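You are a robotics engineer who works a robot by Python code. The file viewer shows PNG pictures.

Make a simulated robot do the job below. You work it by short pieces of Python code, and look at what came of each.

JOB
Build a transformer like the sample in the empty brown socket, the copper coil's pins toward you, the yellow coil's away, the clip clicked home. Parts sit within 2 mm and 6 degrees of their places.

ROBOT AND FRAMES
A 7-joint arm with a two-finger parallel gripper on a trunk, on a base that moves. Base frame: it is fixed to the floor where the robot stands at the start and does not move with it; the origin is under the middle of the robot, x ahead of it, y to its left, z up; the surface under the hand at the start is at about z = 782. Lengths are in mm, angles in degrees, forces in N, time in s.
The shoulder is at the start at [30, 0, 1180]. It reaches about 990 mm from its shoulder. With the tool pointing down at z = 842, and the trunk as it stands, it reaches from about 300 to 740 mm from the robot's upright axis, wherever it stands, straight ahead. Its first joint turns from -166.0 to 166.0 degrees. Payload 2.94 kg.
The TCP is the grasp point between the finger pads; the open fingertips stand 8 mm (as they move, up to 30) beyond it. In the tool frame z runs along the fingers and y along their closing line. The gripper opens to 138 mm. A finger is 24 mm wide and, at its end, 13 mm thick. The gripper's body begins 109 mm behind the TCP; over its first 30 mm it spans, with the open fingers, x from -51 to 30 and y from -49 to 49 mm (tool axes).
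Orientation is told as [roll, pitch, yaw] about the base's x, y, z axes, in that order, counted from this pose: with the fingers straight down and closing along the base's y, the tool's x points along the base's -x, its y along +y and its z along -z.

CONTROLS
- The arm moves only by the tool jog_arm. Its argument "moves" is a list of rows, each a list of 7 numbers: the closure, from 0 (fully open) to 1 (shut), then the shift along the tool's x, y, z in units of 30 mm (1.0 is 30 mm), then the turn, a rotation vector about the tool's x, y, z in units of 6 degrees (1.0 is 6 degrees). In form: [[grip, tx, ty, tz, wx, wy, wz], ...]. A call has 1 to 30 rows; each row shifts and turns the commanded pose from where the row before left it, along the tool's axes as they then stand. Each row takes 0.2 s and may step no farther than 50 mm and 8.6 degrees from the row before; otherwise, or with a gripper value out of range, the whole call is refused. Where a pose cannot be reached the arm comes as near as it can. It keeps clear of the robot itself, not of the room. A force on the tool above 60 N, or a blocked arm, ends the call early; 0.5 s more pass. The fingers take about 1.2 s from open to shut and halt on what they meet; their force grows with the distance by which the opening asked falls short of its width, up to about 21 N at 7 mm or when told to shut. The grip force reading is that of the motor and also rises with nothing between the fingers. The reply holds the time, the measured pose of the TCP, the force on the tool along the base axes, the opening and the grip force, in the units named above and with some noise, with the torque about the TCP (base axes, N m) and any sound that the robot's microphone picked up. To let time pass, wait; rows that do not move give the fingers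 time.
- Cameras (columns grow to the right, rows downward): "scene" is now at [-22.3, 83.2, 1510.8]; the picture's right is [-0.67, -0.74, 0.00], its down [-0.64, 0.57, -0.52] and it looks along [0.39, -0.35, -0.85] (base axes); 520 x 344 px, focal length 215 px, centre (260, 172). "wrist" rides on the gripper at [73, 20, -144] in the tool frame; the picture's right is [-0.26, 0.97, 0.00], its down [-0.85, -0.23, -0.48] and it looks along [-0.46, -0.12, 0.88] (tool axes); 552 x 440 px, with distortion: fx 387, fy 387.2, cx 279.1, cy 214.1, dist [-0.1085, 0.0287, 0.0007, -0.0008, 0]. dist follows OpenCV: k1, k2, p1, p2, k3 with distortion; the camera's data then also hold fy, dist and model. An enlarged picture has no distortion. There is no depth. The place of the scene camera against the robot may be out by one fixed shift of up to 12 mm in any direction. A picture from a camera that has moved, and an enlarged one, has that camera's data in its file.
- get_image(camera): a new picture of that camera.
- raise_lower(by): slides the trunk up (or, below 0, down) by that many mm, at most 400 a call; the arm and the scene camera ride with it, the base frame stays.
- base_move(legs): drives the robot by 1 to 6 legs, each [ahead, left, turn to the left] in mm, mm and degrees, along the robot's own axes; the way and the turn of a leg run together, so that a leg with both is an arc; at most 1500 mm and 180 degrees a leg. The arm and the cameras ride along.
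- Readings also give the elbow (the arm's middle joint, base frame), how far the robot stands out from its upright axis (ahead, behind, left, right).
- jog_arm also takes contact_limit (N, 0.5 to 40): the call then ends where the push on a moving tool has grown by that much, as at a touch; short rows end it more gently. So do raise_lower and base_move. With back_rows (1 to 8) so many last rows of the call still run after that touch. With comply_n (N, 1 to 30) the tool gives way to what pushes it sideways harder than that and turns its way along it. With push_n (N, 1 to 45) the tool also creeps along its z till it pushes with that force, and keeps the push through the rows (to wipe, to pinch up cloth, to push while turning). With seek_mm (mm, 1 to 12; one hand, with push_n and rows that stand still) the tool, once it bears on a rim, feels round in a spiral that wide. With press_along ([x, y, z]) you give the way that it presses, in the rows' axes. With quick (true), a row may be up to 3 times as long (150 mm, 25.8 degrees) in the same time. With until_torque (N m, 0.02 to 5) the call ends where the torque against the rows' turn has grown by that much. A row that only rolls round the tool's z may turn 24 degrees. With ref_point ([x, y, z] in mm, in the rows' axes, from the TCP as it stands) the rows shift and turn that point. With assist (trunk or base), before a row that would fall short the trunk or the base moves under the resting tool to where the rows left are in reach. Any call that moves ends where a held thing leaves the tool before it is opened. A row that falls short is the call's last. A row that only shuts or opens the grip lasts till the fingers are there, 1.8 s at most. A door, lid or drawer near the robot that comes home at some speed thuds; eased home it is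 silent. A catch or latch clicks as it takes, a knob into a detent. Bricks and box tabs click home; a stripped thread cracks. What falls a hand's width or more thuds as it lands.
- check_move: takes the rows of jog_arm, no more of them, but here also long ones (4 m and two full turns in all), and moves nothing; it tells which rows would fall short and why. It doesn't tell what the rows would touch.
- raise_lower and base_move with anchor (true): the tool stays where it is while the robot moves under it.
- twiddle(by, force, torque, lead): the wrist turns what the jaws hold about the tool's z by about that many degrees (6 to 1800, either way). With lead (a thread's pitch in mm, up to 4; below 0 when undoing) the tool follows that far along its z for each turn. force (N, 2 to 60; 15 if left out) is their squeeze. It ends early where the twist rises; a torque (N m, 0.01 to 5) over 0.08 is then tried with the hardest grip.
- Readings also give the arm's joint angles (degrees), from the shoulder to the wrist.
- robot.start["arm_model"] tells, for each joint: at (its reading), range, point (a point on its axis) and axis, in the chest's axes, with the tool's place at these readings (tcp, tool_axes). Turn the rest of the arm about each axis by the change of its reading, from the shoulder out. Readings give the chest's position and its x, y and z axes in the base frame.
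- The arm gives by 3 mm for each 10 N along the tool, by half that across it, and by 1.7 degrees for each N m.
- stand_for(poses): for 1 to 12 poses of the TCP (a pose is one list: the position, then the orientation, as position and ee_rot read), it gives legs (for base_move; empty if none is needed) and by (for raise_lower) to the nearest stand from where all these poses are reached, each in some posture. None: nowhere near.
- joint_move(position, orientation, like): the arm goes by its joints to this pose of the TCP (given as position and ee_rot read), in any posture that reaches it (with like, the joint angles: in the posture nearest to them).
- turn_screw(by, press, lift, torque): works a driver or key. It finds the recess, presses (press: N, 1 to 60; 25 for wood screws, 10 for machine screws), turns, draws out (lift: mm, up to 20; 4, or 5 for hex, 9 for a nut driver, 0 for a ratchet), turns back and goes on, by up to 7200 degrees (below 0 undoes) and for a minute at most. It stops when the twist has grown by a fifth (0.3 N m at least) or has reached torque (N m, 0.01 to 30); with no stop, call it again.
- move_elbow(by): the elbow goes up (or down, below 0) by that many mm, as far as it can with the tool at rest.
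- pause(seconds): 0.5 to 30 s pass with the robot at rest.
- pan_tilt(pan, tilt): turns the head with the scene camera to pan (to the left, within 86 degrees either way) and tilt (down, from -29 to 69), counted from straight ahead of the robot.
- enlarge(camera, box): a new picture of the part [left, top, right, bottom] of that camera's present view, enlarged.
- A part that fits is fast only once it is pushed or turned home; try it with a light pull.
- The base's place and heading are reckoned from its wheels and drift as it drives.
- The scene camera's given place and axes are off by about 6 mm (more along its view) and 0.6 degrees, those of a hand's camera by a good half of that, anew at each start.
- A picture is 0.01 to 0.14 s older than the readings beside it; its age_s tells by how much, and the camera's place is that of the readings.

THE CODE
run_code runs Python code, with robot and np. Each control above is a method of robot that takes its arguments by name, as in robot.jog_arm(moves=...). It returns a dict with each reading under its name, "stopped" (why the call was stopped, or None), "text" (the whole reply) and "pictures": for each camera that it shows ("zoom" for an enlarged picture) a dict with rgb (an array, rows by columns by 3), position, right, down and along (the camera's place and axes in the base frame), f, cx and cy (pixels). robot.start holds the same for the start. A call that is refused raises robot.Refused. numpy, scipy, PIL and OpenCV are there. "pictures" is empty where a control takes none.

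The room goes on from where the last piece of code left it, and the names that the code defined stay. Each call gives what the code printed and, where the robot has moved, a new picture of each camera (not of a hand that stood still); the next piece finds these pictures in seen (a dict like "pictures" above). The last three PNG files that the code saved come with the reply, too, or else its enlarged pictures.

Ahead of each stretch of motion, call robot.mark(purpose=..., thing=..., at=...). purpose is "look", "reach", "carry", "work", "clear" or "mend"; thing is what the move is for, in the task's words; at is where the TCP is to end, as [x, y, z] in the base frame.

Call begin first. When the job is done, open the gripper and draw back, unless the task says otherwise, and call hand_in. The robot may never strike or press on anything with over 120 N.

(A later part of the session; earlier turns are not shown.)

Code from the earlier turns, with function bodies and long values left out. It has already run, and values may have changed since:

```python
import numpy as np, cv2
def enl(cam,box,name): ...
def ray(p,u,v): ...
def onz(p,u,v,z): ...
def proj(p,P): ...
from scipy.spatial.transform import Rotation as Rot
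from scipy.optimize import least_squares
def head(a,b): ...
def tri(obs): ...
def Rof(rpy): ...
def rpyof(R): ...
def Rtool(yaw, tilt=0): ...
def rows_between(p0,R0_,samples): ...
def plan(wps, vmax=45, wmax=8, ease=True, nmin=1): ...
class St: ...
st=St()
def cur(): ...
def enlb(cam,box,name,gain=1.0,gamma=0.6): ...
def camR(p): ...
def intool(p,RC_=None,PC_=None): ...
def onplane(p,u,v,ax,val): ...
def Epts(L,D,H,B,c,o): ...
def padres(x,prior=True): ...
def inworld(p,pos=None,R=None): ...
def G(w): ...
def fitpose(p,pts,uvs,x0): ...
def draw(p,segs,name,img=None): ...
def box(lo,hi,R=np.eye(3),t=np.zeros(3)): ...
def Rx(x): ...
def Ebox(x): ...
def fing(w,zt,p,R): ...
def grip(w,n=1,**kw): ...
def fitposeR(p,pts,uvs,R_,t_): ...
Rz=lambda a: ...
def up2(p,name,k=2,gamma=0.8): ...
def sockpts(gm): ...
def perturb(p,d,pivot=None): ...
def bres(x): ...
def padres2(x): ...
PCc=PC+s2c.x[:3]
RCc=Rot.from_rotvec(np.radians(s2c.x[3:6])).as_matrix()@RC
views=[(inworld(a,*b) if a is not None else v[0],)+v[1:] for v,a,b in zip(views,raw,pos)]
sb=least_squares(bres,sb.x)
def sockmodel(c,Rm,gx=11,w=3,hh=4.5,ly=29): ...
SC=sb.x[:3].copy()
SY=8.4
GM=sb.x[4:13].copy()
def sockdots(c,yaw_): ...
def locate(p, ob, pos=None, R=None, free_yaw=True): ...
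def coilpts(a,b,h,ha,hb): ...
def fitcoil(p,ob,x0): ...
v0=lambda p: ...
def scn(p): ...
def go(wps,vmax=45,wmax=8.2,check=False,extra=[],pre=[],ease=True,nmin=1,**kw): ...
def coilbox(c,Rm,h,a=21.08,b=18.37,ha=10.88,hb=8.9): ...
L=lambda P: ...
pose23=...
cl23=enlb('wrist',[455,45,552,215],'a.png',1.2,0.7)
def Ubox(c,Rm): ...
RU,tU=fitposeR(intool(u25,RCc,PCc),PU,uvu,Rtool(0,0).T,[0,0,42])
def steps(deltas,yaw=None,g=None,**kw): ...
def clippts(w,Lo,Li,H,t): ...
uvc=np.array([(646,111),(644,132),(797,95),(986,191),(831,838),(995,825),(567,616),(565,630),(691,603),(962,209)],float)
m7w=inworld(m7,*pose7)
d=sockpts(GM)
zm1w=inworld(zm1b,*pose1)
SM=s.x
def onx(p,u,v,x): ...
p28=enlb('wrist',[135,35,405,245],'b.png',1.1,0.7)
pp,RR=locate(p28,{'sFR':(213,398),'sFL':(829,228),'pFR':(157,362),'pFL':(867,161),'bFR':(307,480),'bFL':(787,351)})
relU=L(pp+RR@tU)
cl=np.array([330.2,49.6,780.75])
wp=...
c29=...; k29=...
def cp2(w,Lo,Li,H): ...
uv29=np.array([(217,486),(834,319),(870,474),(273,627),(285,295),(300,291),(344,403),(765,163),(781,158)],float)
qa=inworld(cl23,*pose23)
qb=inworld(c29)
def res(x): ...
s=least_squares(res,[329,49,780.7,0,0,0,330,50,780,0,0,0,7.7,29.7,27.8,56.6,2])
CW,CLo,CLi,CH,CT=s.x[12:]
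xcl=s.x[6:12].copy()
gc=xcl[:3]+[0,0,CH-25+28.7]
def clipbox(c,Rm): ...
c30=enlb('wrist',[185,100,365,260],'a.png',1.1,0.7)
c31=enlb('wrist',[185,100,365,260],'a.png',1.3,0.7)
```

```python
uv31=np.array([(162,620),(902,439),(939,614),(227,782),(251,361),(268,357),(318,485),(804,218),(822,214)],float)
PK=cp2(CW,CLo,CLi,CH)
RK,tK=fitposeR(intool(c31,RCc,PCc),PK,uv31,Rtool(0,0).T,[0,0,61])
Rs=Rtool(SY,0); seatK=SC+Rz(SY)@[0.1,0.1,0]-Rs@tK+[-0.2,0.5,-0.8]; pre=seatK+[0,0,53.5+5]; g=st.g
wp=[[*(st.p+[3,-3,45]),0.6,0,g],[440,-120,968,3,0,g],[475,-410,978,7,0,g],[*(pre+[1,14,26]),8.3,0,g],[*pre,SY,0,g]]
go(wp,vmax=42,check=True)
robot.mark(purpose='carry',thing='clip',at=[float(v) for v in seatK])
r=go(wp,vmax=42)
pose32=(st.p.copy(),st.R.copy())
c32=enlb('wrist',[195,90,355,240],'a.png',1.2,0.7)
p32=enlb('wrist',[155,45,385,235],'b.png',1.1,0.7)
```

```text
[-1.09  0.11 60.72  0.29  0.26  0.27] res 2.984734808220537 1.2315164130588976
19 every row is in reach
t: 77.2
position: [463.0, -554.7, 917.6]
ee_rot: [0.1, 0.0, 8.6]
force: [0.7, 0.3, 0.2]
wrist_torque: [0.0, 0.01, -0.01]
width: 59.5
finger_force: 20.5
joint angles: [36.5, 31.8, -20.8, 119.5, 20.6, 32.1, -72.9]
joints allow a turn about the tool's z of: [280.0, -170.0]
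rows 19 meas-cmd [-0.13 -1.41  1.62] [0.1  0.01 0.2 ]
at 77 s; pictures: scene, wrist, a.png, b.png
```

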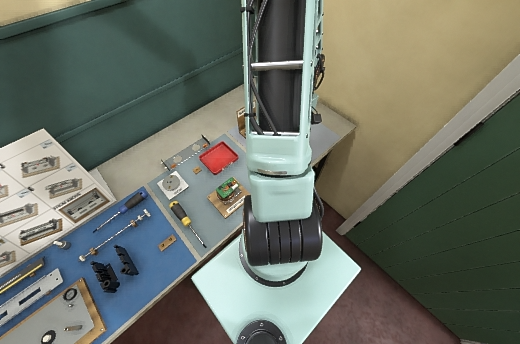

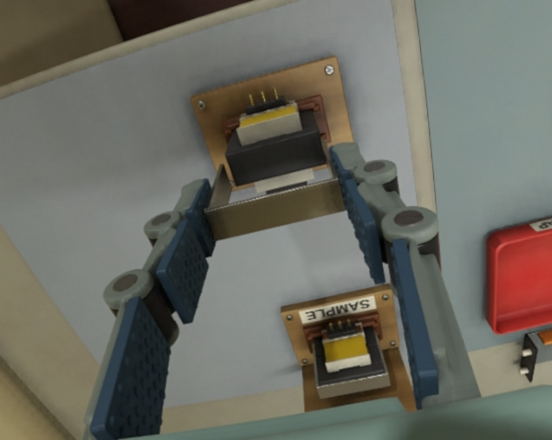

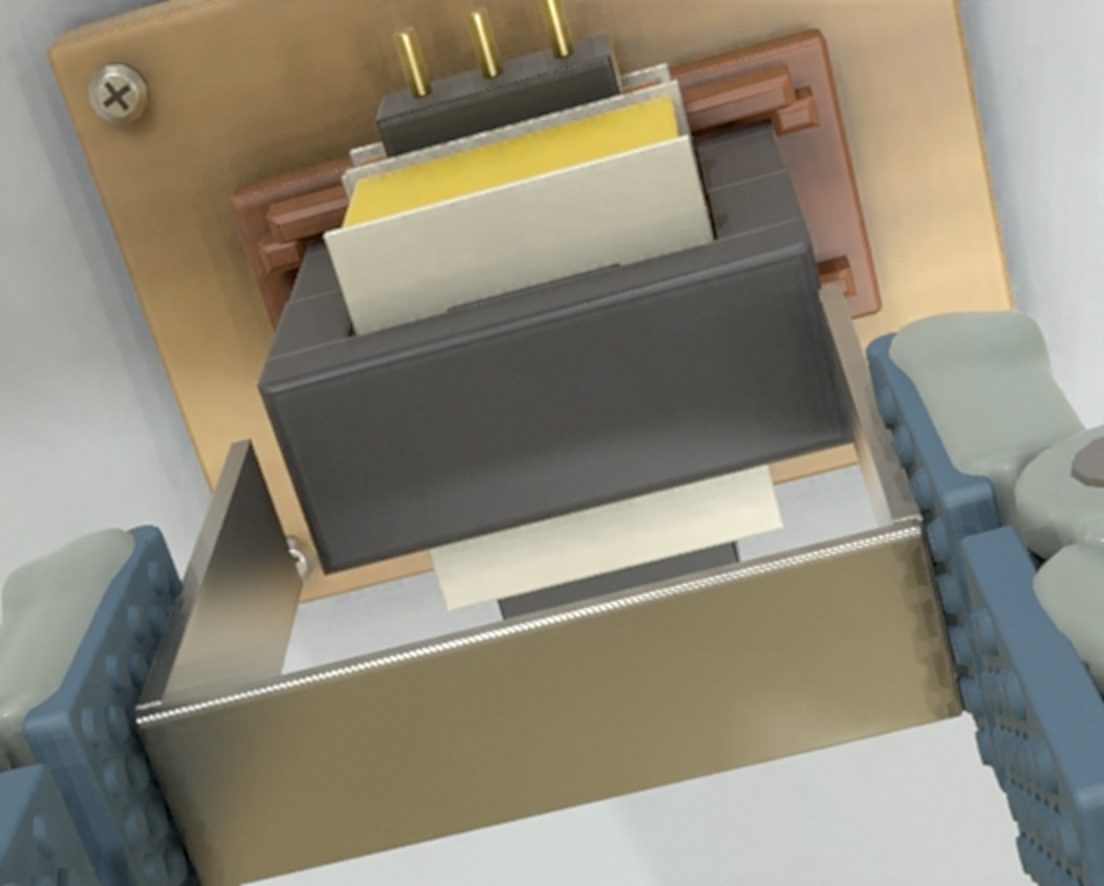

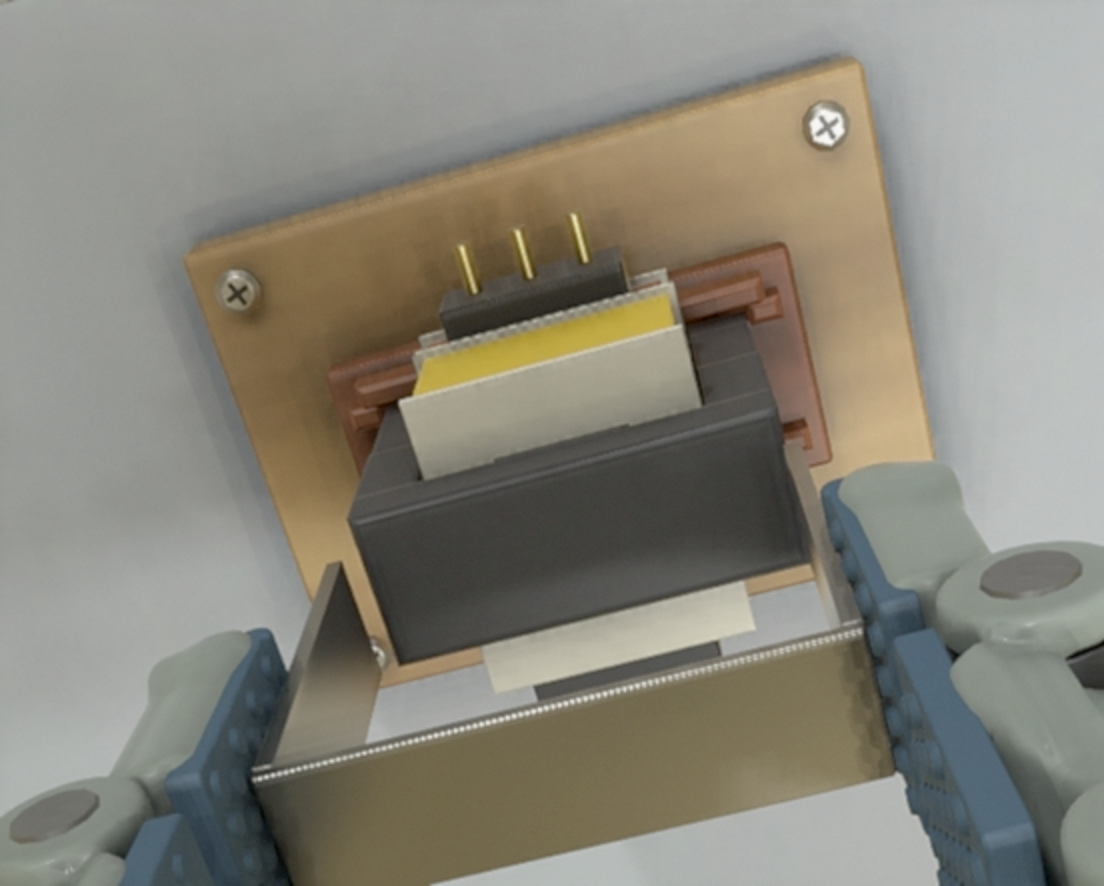

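```python
pp,RR=locate(p32,{'sFR':(237,293),'sFL':(827,127),'pFR':(183,258),'pFL':(862,64),'bFR':(327,373),'bFL':(788,247),'bBL':(833,461)})
print('clip rel socket',L(pp+RR@tK),Rot.from_matrix(Rz(SY).T@RR@RK).as_euler('xyz',degrees=True))
q=inworld(c32,pp,RR); zc_=(pp+RR@tK)[2]
for h in (53,54): print('core top',[L(onz(q,*uv,SC[2]+h)) for uv in [(258,388),(811,241),(853,441),(326,575)]])
print('feet',[L(onz(q,*uv,zc_)) for uv in [(231,444),(250,439),(303,573),(819,288),(838,283)]])
draw(q,[((255,0,0),clipbox(pp+RR@tK,RR@RK))],'a.png');
```

```text
offset [ 0.78 -1.09  0.6   0.01 -0.    0.09] res 0.34381957437362787 0.6173690900343635
clip rel socket [ 0.59 -0.55 58.3 ] [-0.28  0.25 -0.19]
core top [array([-10.13, -27.36,  53.  ]), array([-10.28,  27.7 ,  53.  ]), array([10.39, 27.42, 53.  ]), array([ 10.56, -27.19,  53.  ])]
core top [array([-10.43, -27.12,  54.  ]), array([-10.58,  27.67,  54.  ]), array([ 9.99, 27.39, 54.  ]), array([ 10.15, -26.96,  54.  ])]
feet [array([ -7.08, -30.45,  58.3 ]), array([ -7.08, -28.53,  58.3 ]), array([  7.61, -28.08,  58.3 ]), array([-7.36, 27.32, 58.3 ]), array([-7.37, 29.12, 58.3 ])]
at 77 s; pictures: a.png
```

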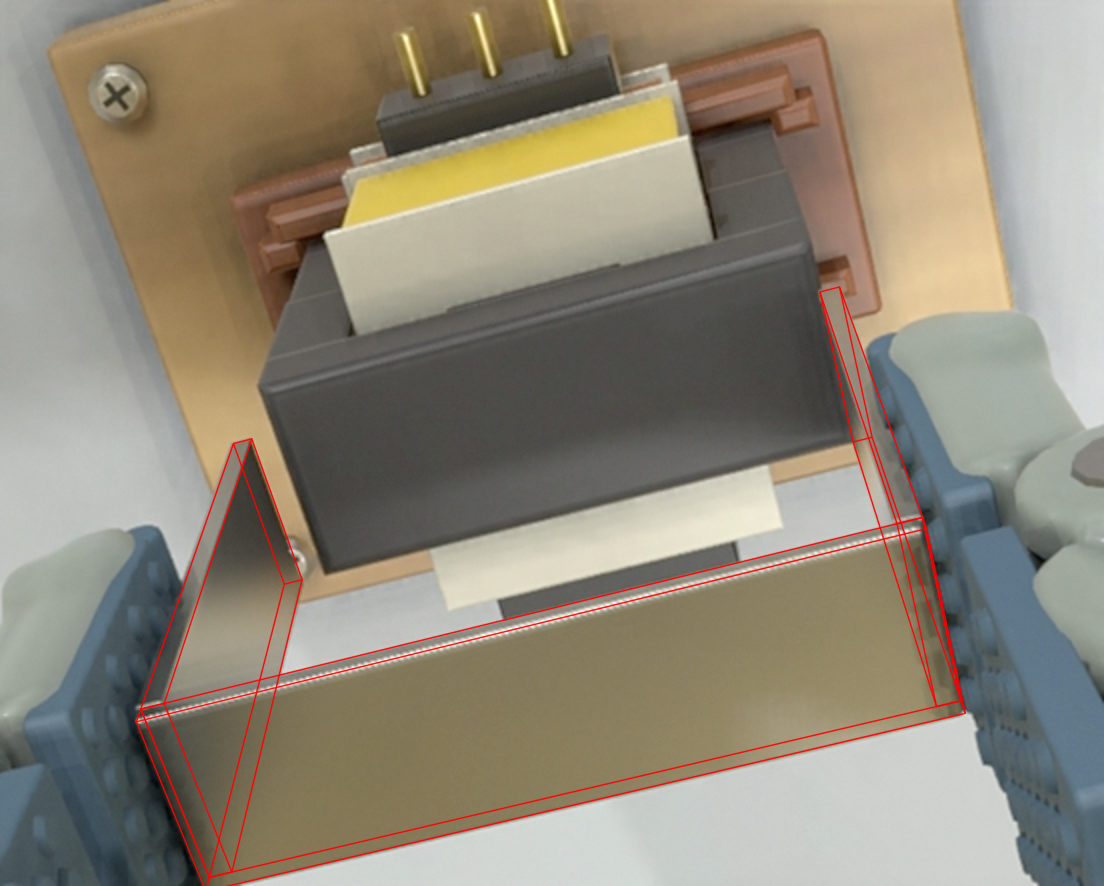

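```python
r=steps([Rz(SY)@[-0.25,0.55,-2.0]]+[[0,0,-1.3]]*4+[[0,0,-4.2]]*10,yaw=SY+0.1,contact_limit=3.5)
c33=enlb('wrist',[195,90,355,240],'a.png',1.2,0.7)
p33=enlb('wrist',[135,45,405,255],'b.png',1.1,0.7)
```

```text
t: 80.7
position: [463.2, -552.7, 869.0]
ee_rot: [0.0, -0.1, 8.5]
force: [0.5, 0.0, -0.4]
wrist_torque: [0.01, -0.01, 0.05]
width: 59.5
finger_force: 21.2
joint angles: [40.0, 37.9, -16.4, 119.5, 23.8, 25.6, -75.5]
joints allow a turn about the tool's z of: [280.0, -170.0]
meas-cmd [0.4  0.08 2.22]
at 81 s; pictures: scene, wrist, a.png, b.png
```

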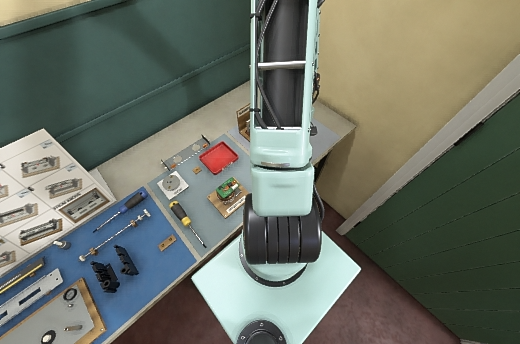

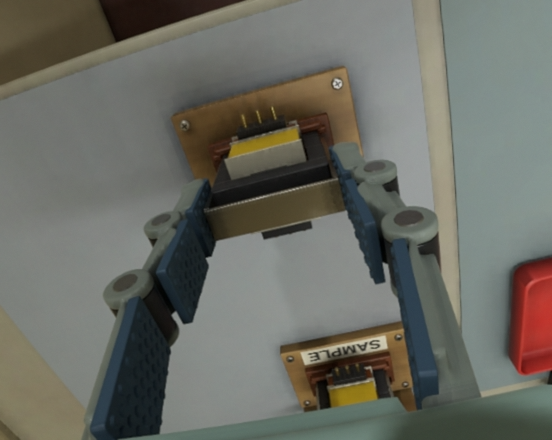

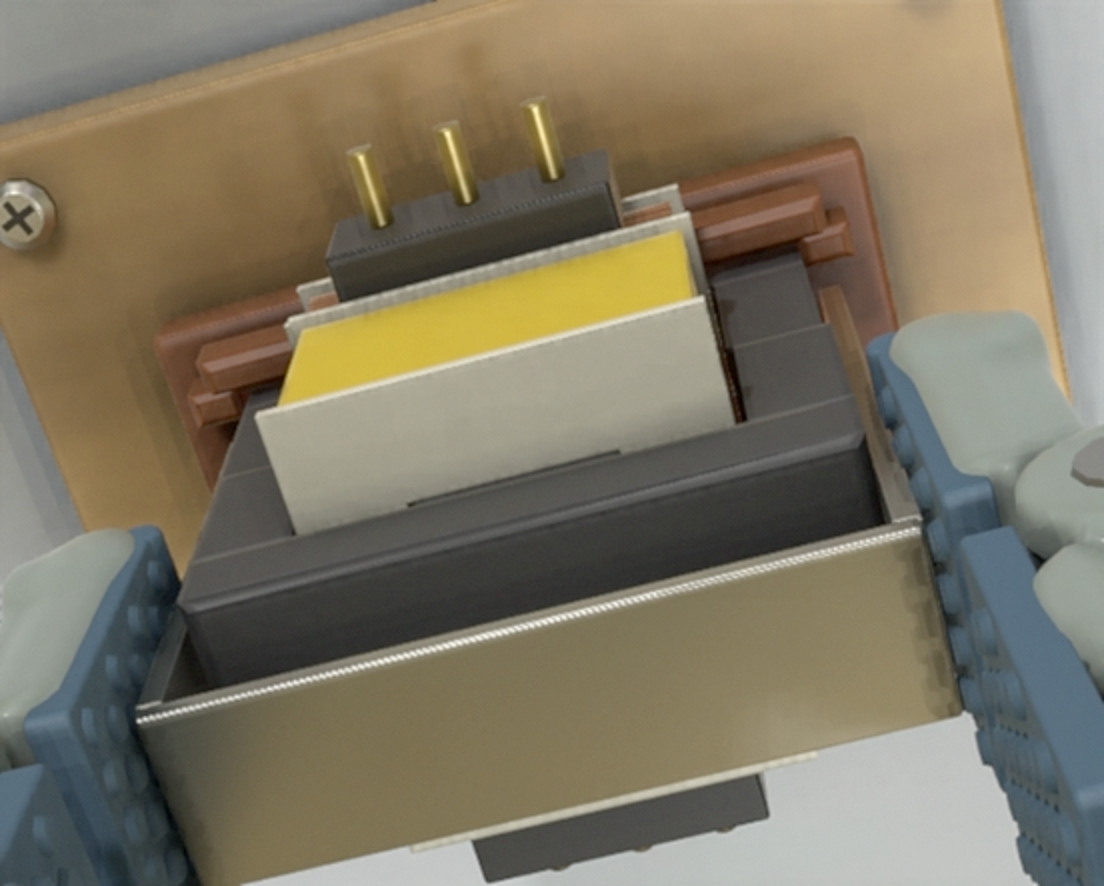

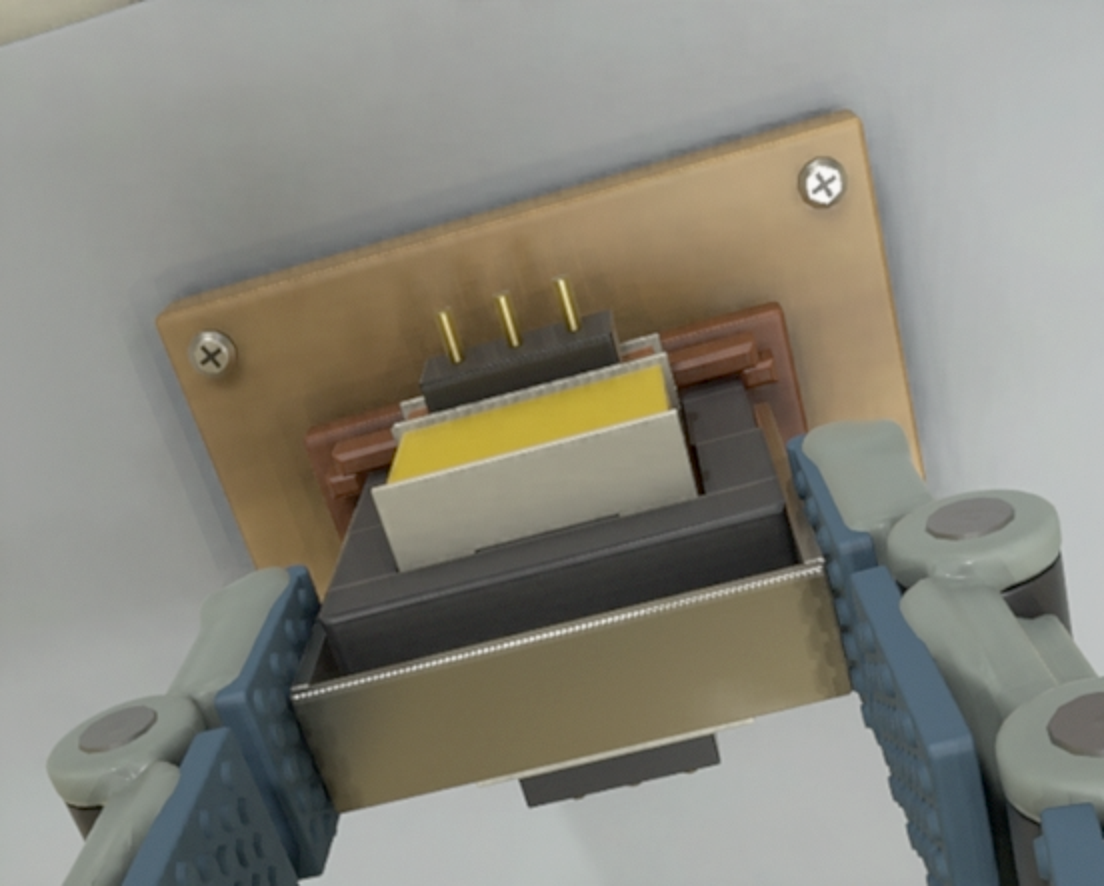

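```python
pp,RR=locate(p33,{'sFR':(211,356),'sFL':(824,186),'pFR':(155,321),'pFL':(861,119),'bFR':(305,437),'bFL':(781,308)})
relK=L(pp+RR@tK);print('clip rel socket',relK,Rot.from_matrix(Rz(SY).T@RR@RK).as_euler('xyz',degrees=True))
q=inworld(c33,pp,RR)
print('stub inner edge',[L(onz(q,*uv,SC[2]+h)) for uv in [(808,264),(852,252),(198,428)] for h in (4,5)])
print('core top',[L(onz(q,*uv,SC[2]+53.3)) for uv in [(177,604),(864,432)]])
q=views[0][0]; q=perturb(q,sb.x[13:19]); 
print('stubs from above',[L(onz(q,*uv,SC[2]+h)) for uv,h in [((809,91),0),((753,110),4.5),((258,284),0),((888,281),0),((346,463),0),((900,316),0)]])
```

```text
offset [ 0.17 -0.33  2.17  0.01 -0.   -0.09] res 0.4698590360373438 1.038216761397886
clip rel socket [-0.15  0.84 10.67] [-0.28  0.25 -0.27]
stub inner edge [array([-8.46, 28.39,  4.  ]), array([-8.78, 28.37,  5.  ]), array([-8.5 , 32.68,  4.  ]), array([-8.82, 32.63,  5.  ]), array([ -8.12, -33.35,   4.  ]), array([ -8.44, -33.08,   5.  ])]
core top [array([-10.31, -26.65,  53.3 ]), array([-10.16,  28.49,  53.3 ])]
stubs from above [array([-8.92, 32.52,  0.  ]), array([-8.46, 27.93,  4.5 ]), array([ -8.64, -28.32,   0.  ]), array([ 8.46, 32.78,  0.  ]), array([  8.49, -28.08,   0.  ]), array([11.67, 32.58,  0.  ])]
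at 81 s; pictures: none, as the robot has not moved
```

```python
robot.mark(purpose='work',thing='clip (press home)',at=[float(v) for v in st.p+[0,-0.6,-11]])
r=steps([Rz(SY)@[0.15,-0.6,-2.0]]+[[0,0,-1.5]]*7,contact_limit=6)
c34=enlb('wrist',[195,90,355,240],'a.png',1.2,0.7)
p34=enlb('wrist',[135,45,405,255],'b.png',1.1,0.7)
print(r.keys())
```

```text
t: 82.8
position: [462.6, -552.5, 859.8]
ee_rot: [0.0, -0.1, 8.5]
force: [-0.2, -1.2, -1.1]
wrist_torque: [-0.02, 0.0, -0.02]
width: 59.5
finger_force: 20.9
joint angles: [40.8, 39.2, -15.5, 119.3, 24.3, 24.4, -76.0]
joints allow a turn about the tool's z of: [280.0, -170.0]
heard: snap
stopped in row 8: the force on the tool changed by as much as was asked; the commanded pose now lies on the row's line, as far along as the tool got
meas-cmd [-0.44  0.85  5.52]
dict_keys(['stopped', 'text', 't', 'position', 'ee_rot', 'force', 'wrist_torque', 'width', 'finger_force', 'joint angles', 'elbow', "joints allow a turn about the tool's z of", 'trunk travel left (down, up)', 'robot x, y, heading', 'stands out', 'chest position', 'chest axes', 'head pan, tilt', 'heard', 'stopped in row 8', 'pictures'])
at 83 s; pictures: scene, wrist, a.png, b.png
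```

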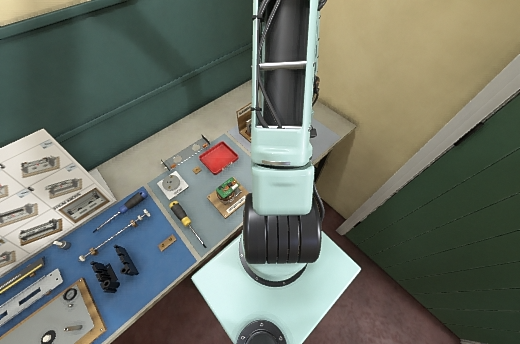

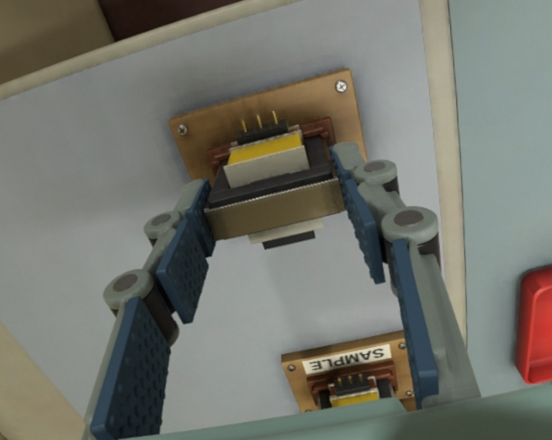

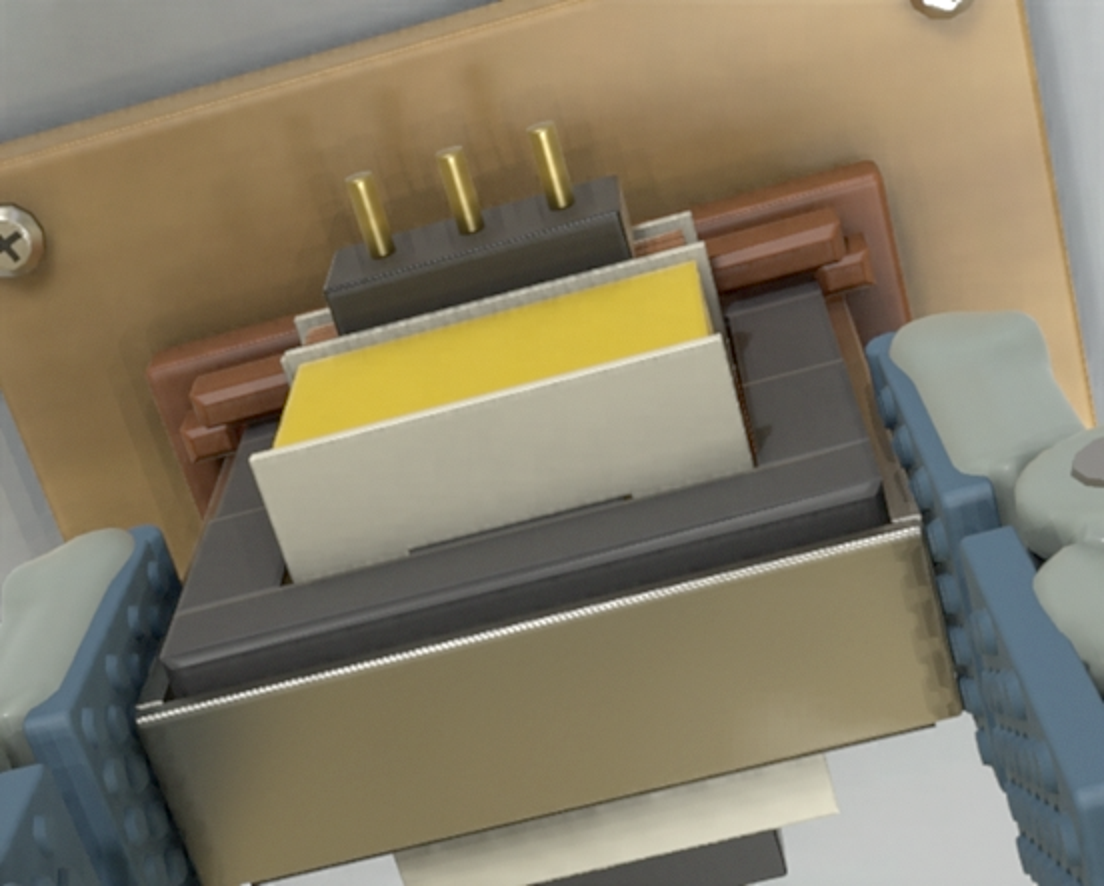

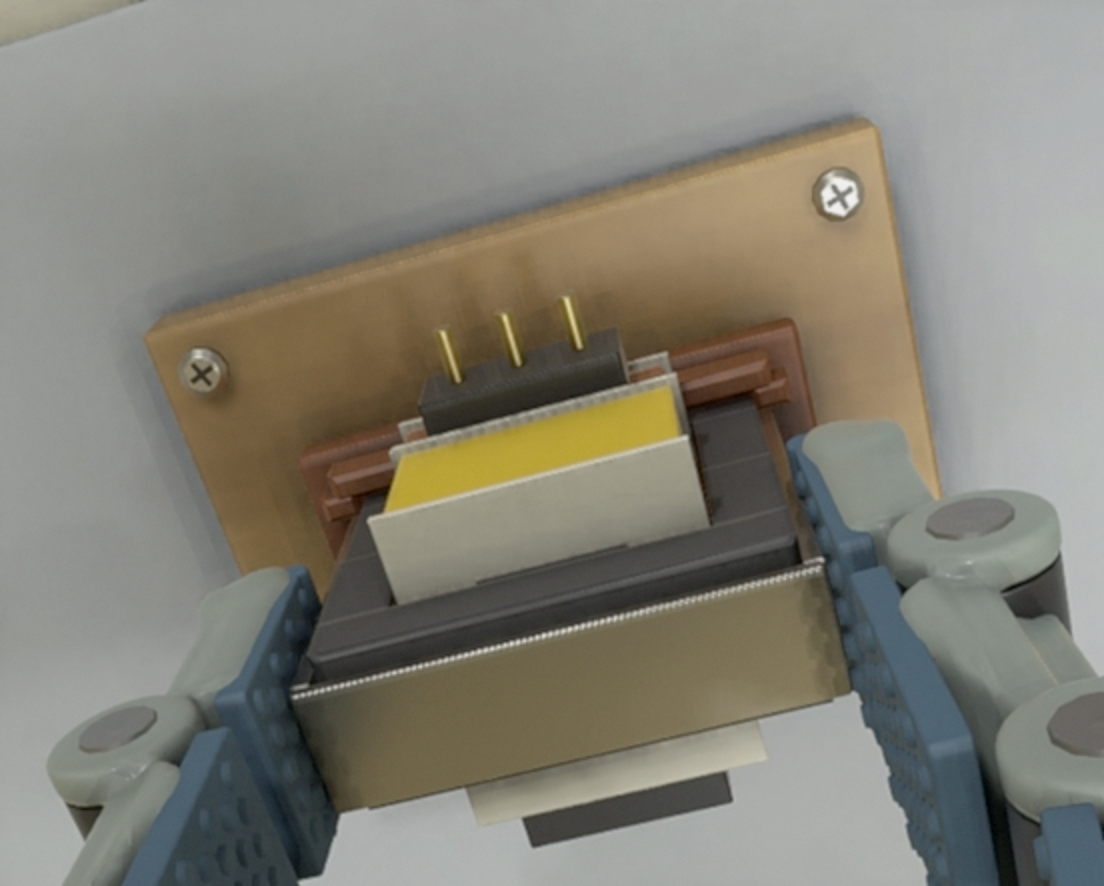

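```python
pp,RR=locate(p34,{'sFR':(202,373),'sFL':(840,196),'pFR':(143,337),'pFL':(877,127),'bFR':(299,457),'bFL':(795,324)})
relK=L(pp+RR@tK);print('clip rel socket',relK,Rot.from_matrix(Rz(SY).T@RR@RK).as_euler('xyz',degrees=True))
q=inworld(c34,pp,RR)
print('core top',[L(onz(q,*uv,SC[2]+53.3)) for uv in [(161,657),(883,480),(937,723)]])
# sample clip top, triangulated over the same plate marks in two views
def res(x):
    return np.concatenate([proj(zm1w,x[:3]+Rz(x[3])@d[n])-uv for n,uv in {'sFR':(132,260),'sFL':(858,65),'sBL':(1028,519),'bFL':(825,205),'bBL':(913,449),'bFR':(251,356),'pFR':(66,216)}.items()])
d=sockpts(GM);s=least_squares(res,SM);print(s.x,s.fun);SM1=s.x
def tolocal(p,X):
    q=dict(p);Rm=Rz(X[3]).T;q['position']=Rm@(p['position']-X[:3])
    for k in ['right','down','along']:q[k]=Rm@p[k]
    return q
A=tolocal(m7w,SM);B=tolocal(zm1w,SM1)
for n,a_,b_ in [('clip FR',(326,760),(199,662)),('clip FL',(925,647),(729,524)),('clip BR',(352,808),(258,782)),('clip BL',(932,701),(783,650)),('yellow',(396,577),(274,479)),('yellow',(767,500),(597,393)),('core top L',(888,613),(709,508))]:
    print(n,tri([(A,*a_),(B,*b_)]))
```

```text
offset [ 0.09 -0.6   5.25  0.02 -0.   -0.15] res 0.4366742149741939 1.0106851745593606
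clip rel socket [-0.12 -0.01  1.25] [-0.27  0.26 -0.32]
core top [array([-10.25, -27.25,  53.3 ]), array([-9.92, 27.92, 53.3 ]), array([10.67, 27.9 , 53.3 ])]
[ 664.15 -513.62  797.4     8.45] [ 3.   -0.63  0.01 -2.52  0.83  0.21 -5.15  0.95  1.89  2.69  0.27  2.
 -0.7  -2.58]
clip FR (array([ -7.76, -29.23,  57.9 ]), [0.01, 0.01])
clip FL (array([-7.91, 29.96, 57.78]), [0.07, 0.07])
clip BR (array([  7.87, -29.46,  57.65]), [0.04, 0.04])
clip BL (array([ 8.  , 29.98, 57.5 ]), [0.1, 0.1])
yellow (array([-20.92, -18.  ,  46.62]), [0.01, 0.01])
yellow (array([-20.87,  18.47,  46.12]), [0.1, 0.1])
core top L (array([-8.53, 27.41, 54.19]), [0.09, 0.09])
at 83 s; pictures: none, as the robot has not moved
```

```python
st.p=pp-[0.2,-0.5,1.0]; p_home=st.p.copy()
robot.mark(purpose='work',thing='clip (light pull to check that it holds)',at=[float(v) for v in st.p+[0,0,3]])
r=steps([[0,0,0.6]]*5,contact_limit=4)
c35=enlb('wrist',[195,90,355,240],'a.png',1.2,0.7)
p35=enlb('wrist',[135,45,405,255],'b.png',1.1,0.7)
```

```text
t: 84.1
position: [462.6, -552.5, 859.8]
ee_rot: [0.0, -0.1, 8.5]
force: [-0.4, 0.6, -1.0]
wrist_torque: [0.0, -0.02, 0.02]
width: 59.5
finger_force: 21.0
joint angles: [40.9, 39.3, -15.5, 119.2, 24.3, 24.5, -76.0]
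joints allow a turn about the tool's z of: [280.0, -170.0]
stopped in row 4: the force on the tool changed by as much as was asked; the commanded pose now lies on the row's line, as far along as the tool got
meas-cmd [-0.33  0.95 -1.74]
at 84 s; pictures: scene, wrist, a.png, b.png
```

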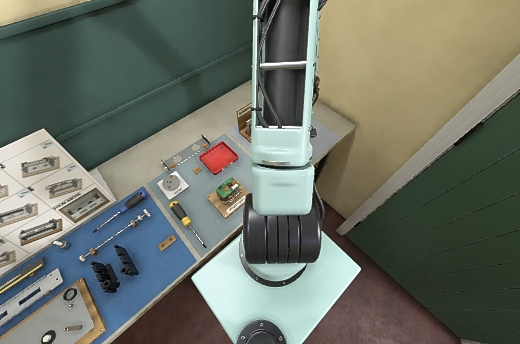

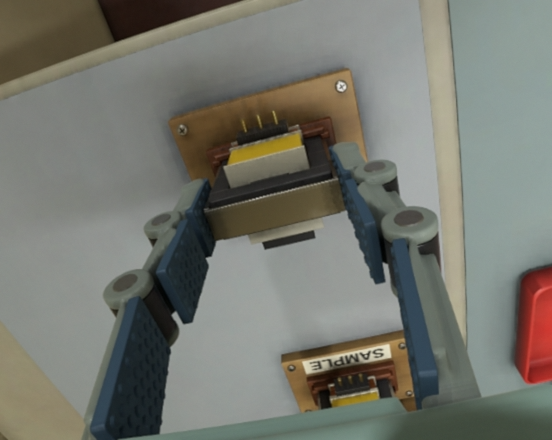

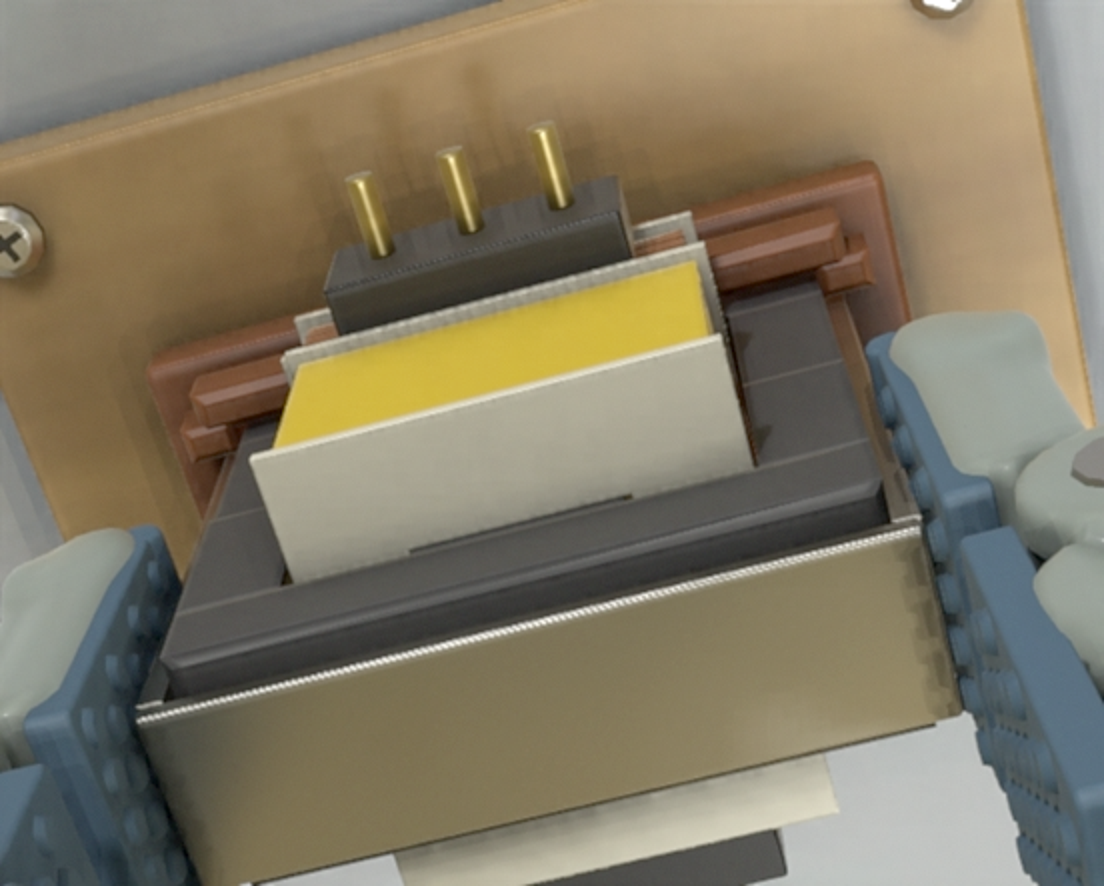

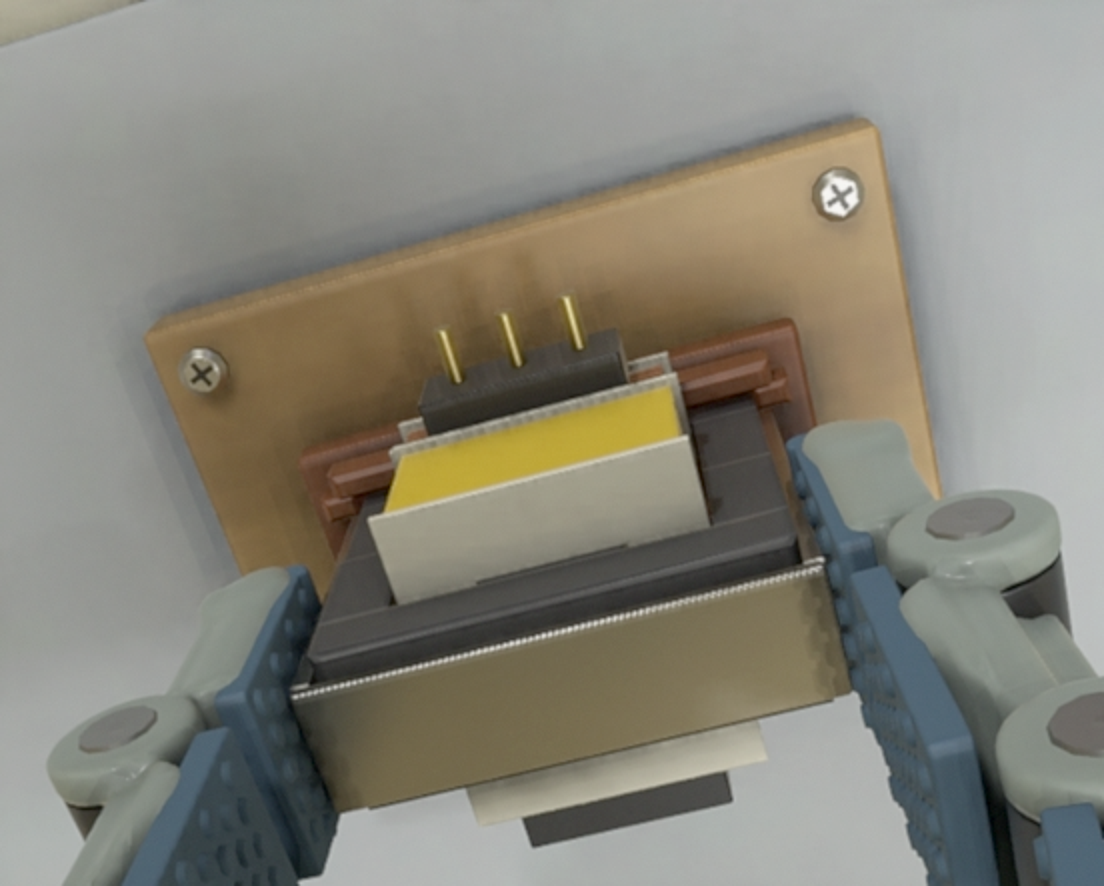

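```python
st.p=p_home.copy()
robot.mark(purpose='clear',thing='clip',at=[float(v) for v in st.p+[0,0,120]])
r=go([[*(st.p+[0,0,50]),st.yaw,0,G(85)],[*(st.p+[0,0,120]),st.yaw,0,G(110)]],pre=[G(78)],vmax=35)
f1=enlb('wrist',[195,40,335,170],'a.png',1.2,0.7)
f2=enlb('wrist',[260,215,400,345],'b.png',1.2,0.7)
f3=enlb('scene',[60,130,260,290],'c.png',1.0,0.8)
```

```text
t: 86.0
position: [462.4, -552.7, 980.3]
ee_rot: [0.0, -0.2, 8.5]
force: [0.3, -0.2, -0.5]
wrist_torque: [-0.01, 0.01, 0.07]
width: 109.8
finger_force: 0.0
joint angles: [33.7, 23.6, -23.9, 118.7, 14.7, 40.4, -67.6]
joints allow a turn about the tool's z of: [280.0, -170.0]
rows 6 meas-cmd [-0.53  0.75  1.76] [ 0.03 -0.2  -0.  ]
at 86 s; pictures: scene, wrist, a.png, b.png, c.png
```

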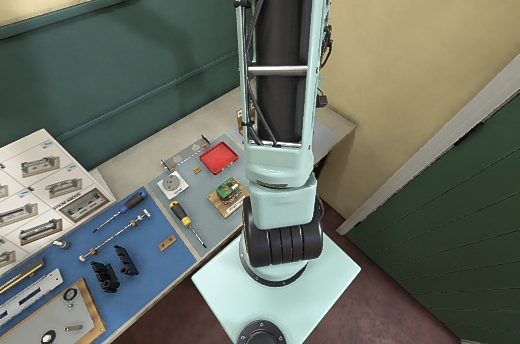

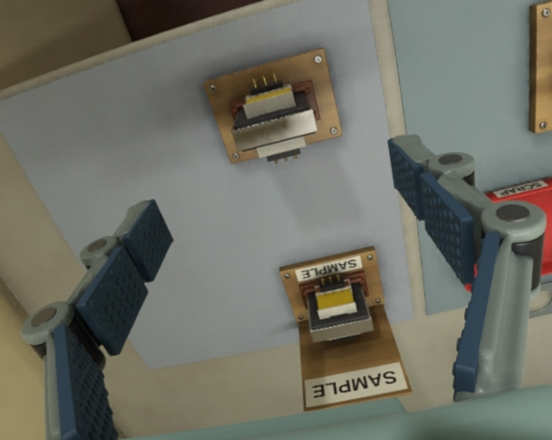

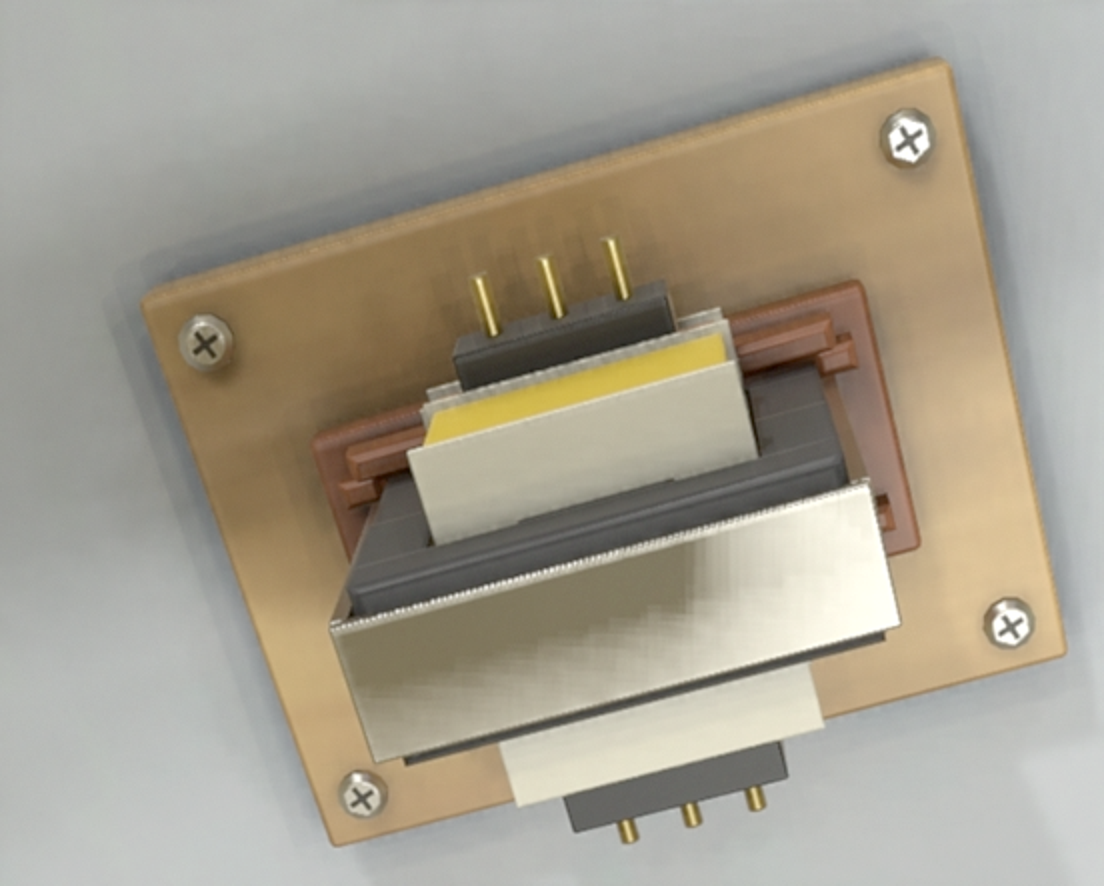

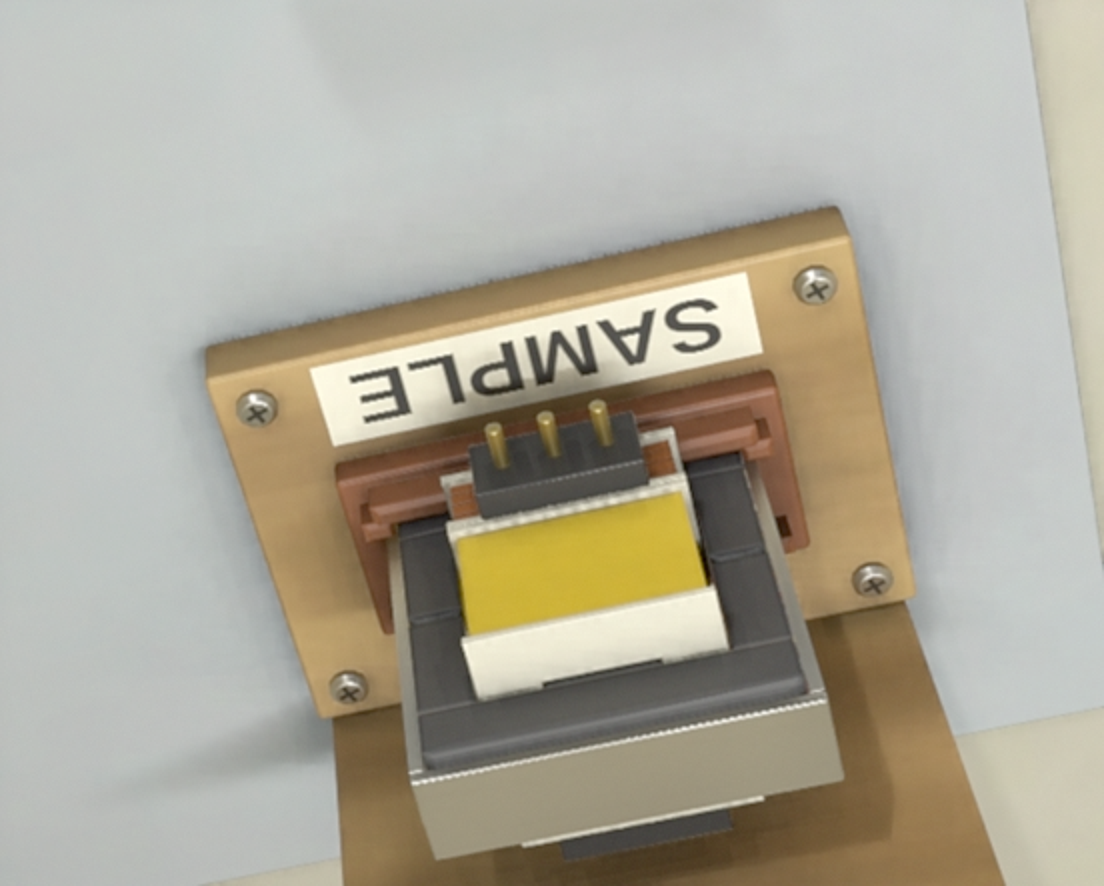

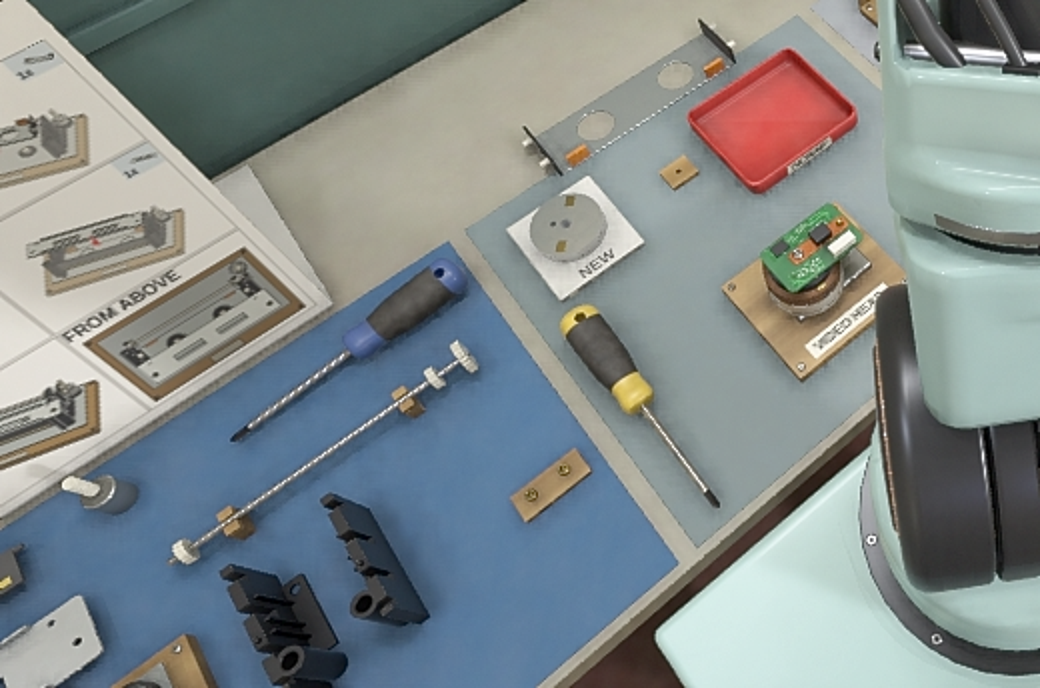

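```python
pp,RR=locate(f1,{'sFR':(205,345),'sFL':(909,142),'sBL':(1011,628),'sBR':(362,798),'pFR':(139,303),'pFL':(951,67),'pBL':(1069,653),'pBR':(334,848),'bFR':(311,441),'bFL':(863,286),'bBL':(921,546)})
F=tolocal(inworld(f1,pp,RR),np.r_[SC,SY])
def loc6(p,ob):
    d=sockpts(GM)
    def res(x):
        q=perturb(p,x,SC); return np.r_[np.concatenate([proj(q,SC+Rz(SY)@d[n])-uv for n,uv in ob.items()]),x[3:]/0.3,x[:3]/6]
    s=least_squares(res,np.zeros(6));print(s.x,s.fun.std());return tolocal(perturb(p,s.x,SC),np.r_[SC,SY])
K=loc6(scn(k29),{'sBL':(271,386),'sBR':(None),'sFR':(723,335),'sFL':(461,549)} if 0 else {'sBL':(271,386),'sFR':(723,335),'sFL':(461,549),'pBL':(229,393),'pFR':(762,344),'pFL':(458,592)})
for n,a_,b_ in [('yellow top FR',(407,452),(644,243)),('yellow top FL',(737,362),(536,333)),('yellow top BL',(825,726),(401,222)),('yellow top BR',(518,807),(512,137)),('core top BR',(406,766),(579,119)),('core top BL',(886,640),(409,253)),('core top FR',(349,588),(646,172)),('copper pin mid',(543,258),(612,397))]:
    print(n,tri([(F,*a_),(K,*b_)]))
print('clip',[onz(F,*uv,57.7) for uv in [(331,630),(870,488),(902,625),(377,762)]])
print('copper bottom',[onz(F,*uv,8.8) for uv in [(426,391),(720,308)]])
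print('sample pin mid',tri([(A,503,195),(B,455,216)]))
```

```text
offset [ 0.52  0.7   1.06  0.01 -0.1  -0.15] res 0.5696778522554262 1.1879596364842275
[ 0.97 -0.52 -1.28 -0.11 -0.14  0.11] 0.6009618334120236
yellow top FR (array([-21.37, -17.13,  47.58]), [0.15, 0.15])
yellow top FL (array([-21.76,  19.17,  48.03]), [0.45, 0.45])
yellow top BL (array([19.73, 19.  , 47.88]), [0.23, 0.23])
yellow top BR (array([ 19.96, -17.3 ,  47.44]), [0.24, 0.24])
core top BR (array([  9.29, -26.65,  55.76]), [0.22, 0.22])
core top BL (array([ 9.69, 27.69, 54.12]), [0.44, 0.44])
core top FR (array([-11.34, -26.39,  56.01]), [0.24, 0.24])
copper pin mid (array([-32.69,  -0.02,  16.24]), [0.3, 0.3])
clip [array([ -7.71, -29.3 ,  57.7 ]), array([-7.2, 29.7, 57.7]), array([ 7.88, 29.75, 57.7 ]), array([  7.63, -29.16,  57.7 ])]
copper bottom [array([-20.44, -18.45,   8.8 ]), array([-20.39,  18.29,   8.8 ])]
sample pin mid (array([-32.6 ,   0.34,  15.3 ]), [0.01, 0.01])
at 86 s; pictures: none, as the robot has not moved
```

Request:
hand_in()

```text
Handed in.
```

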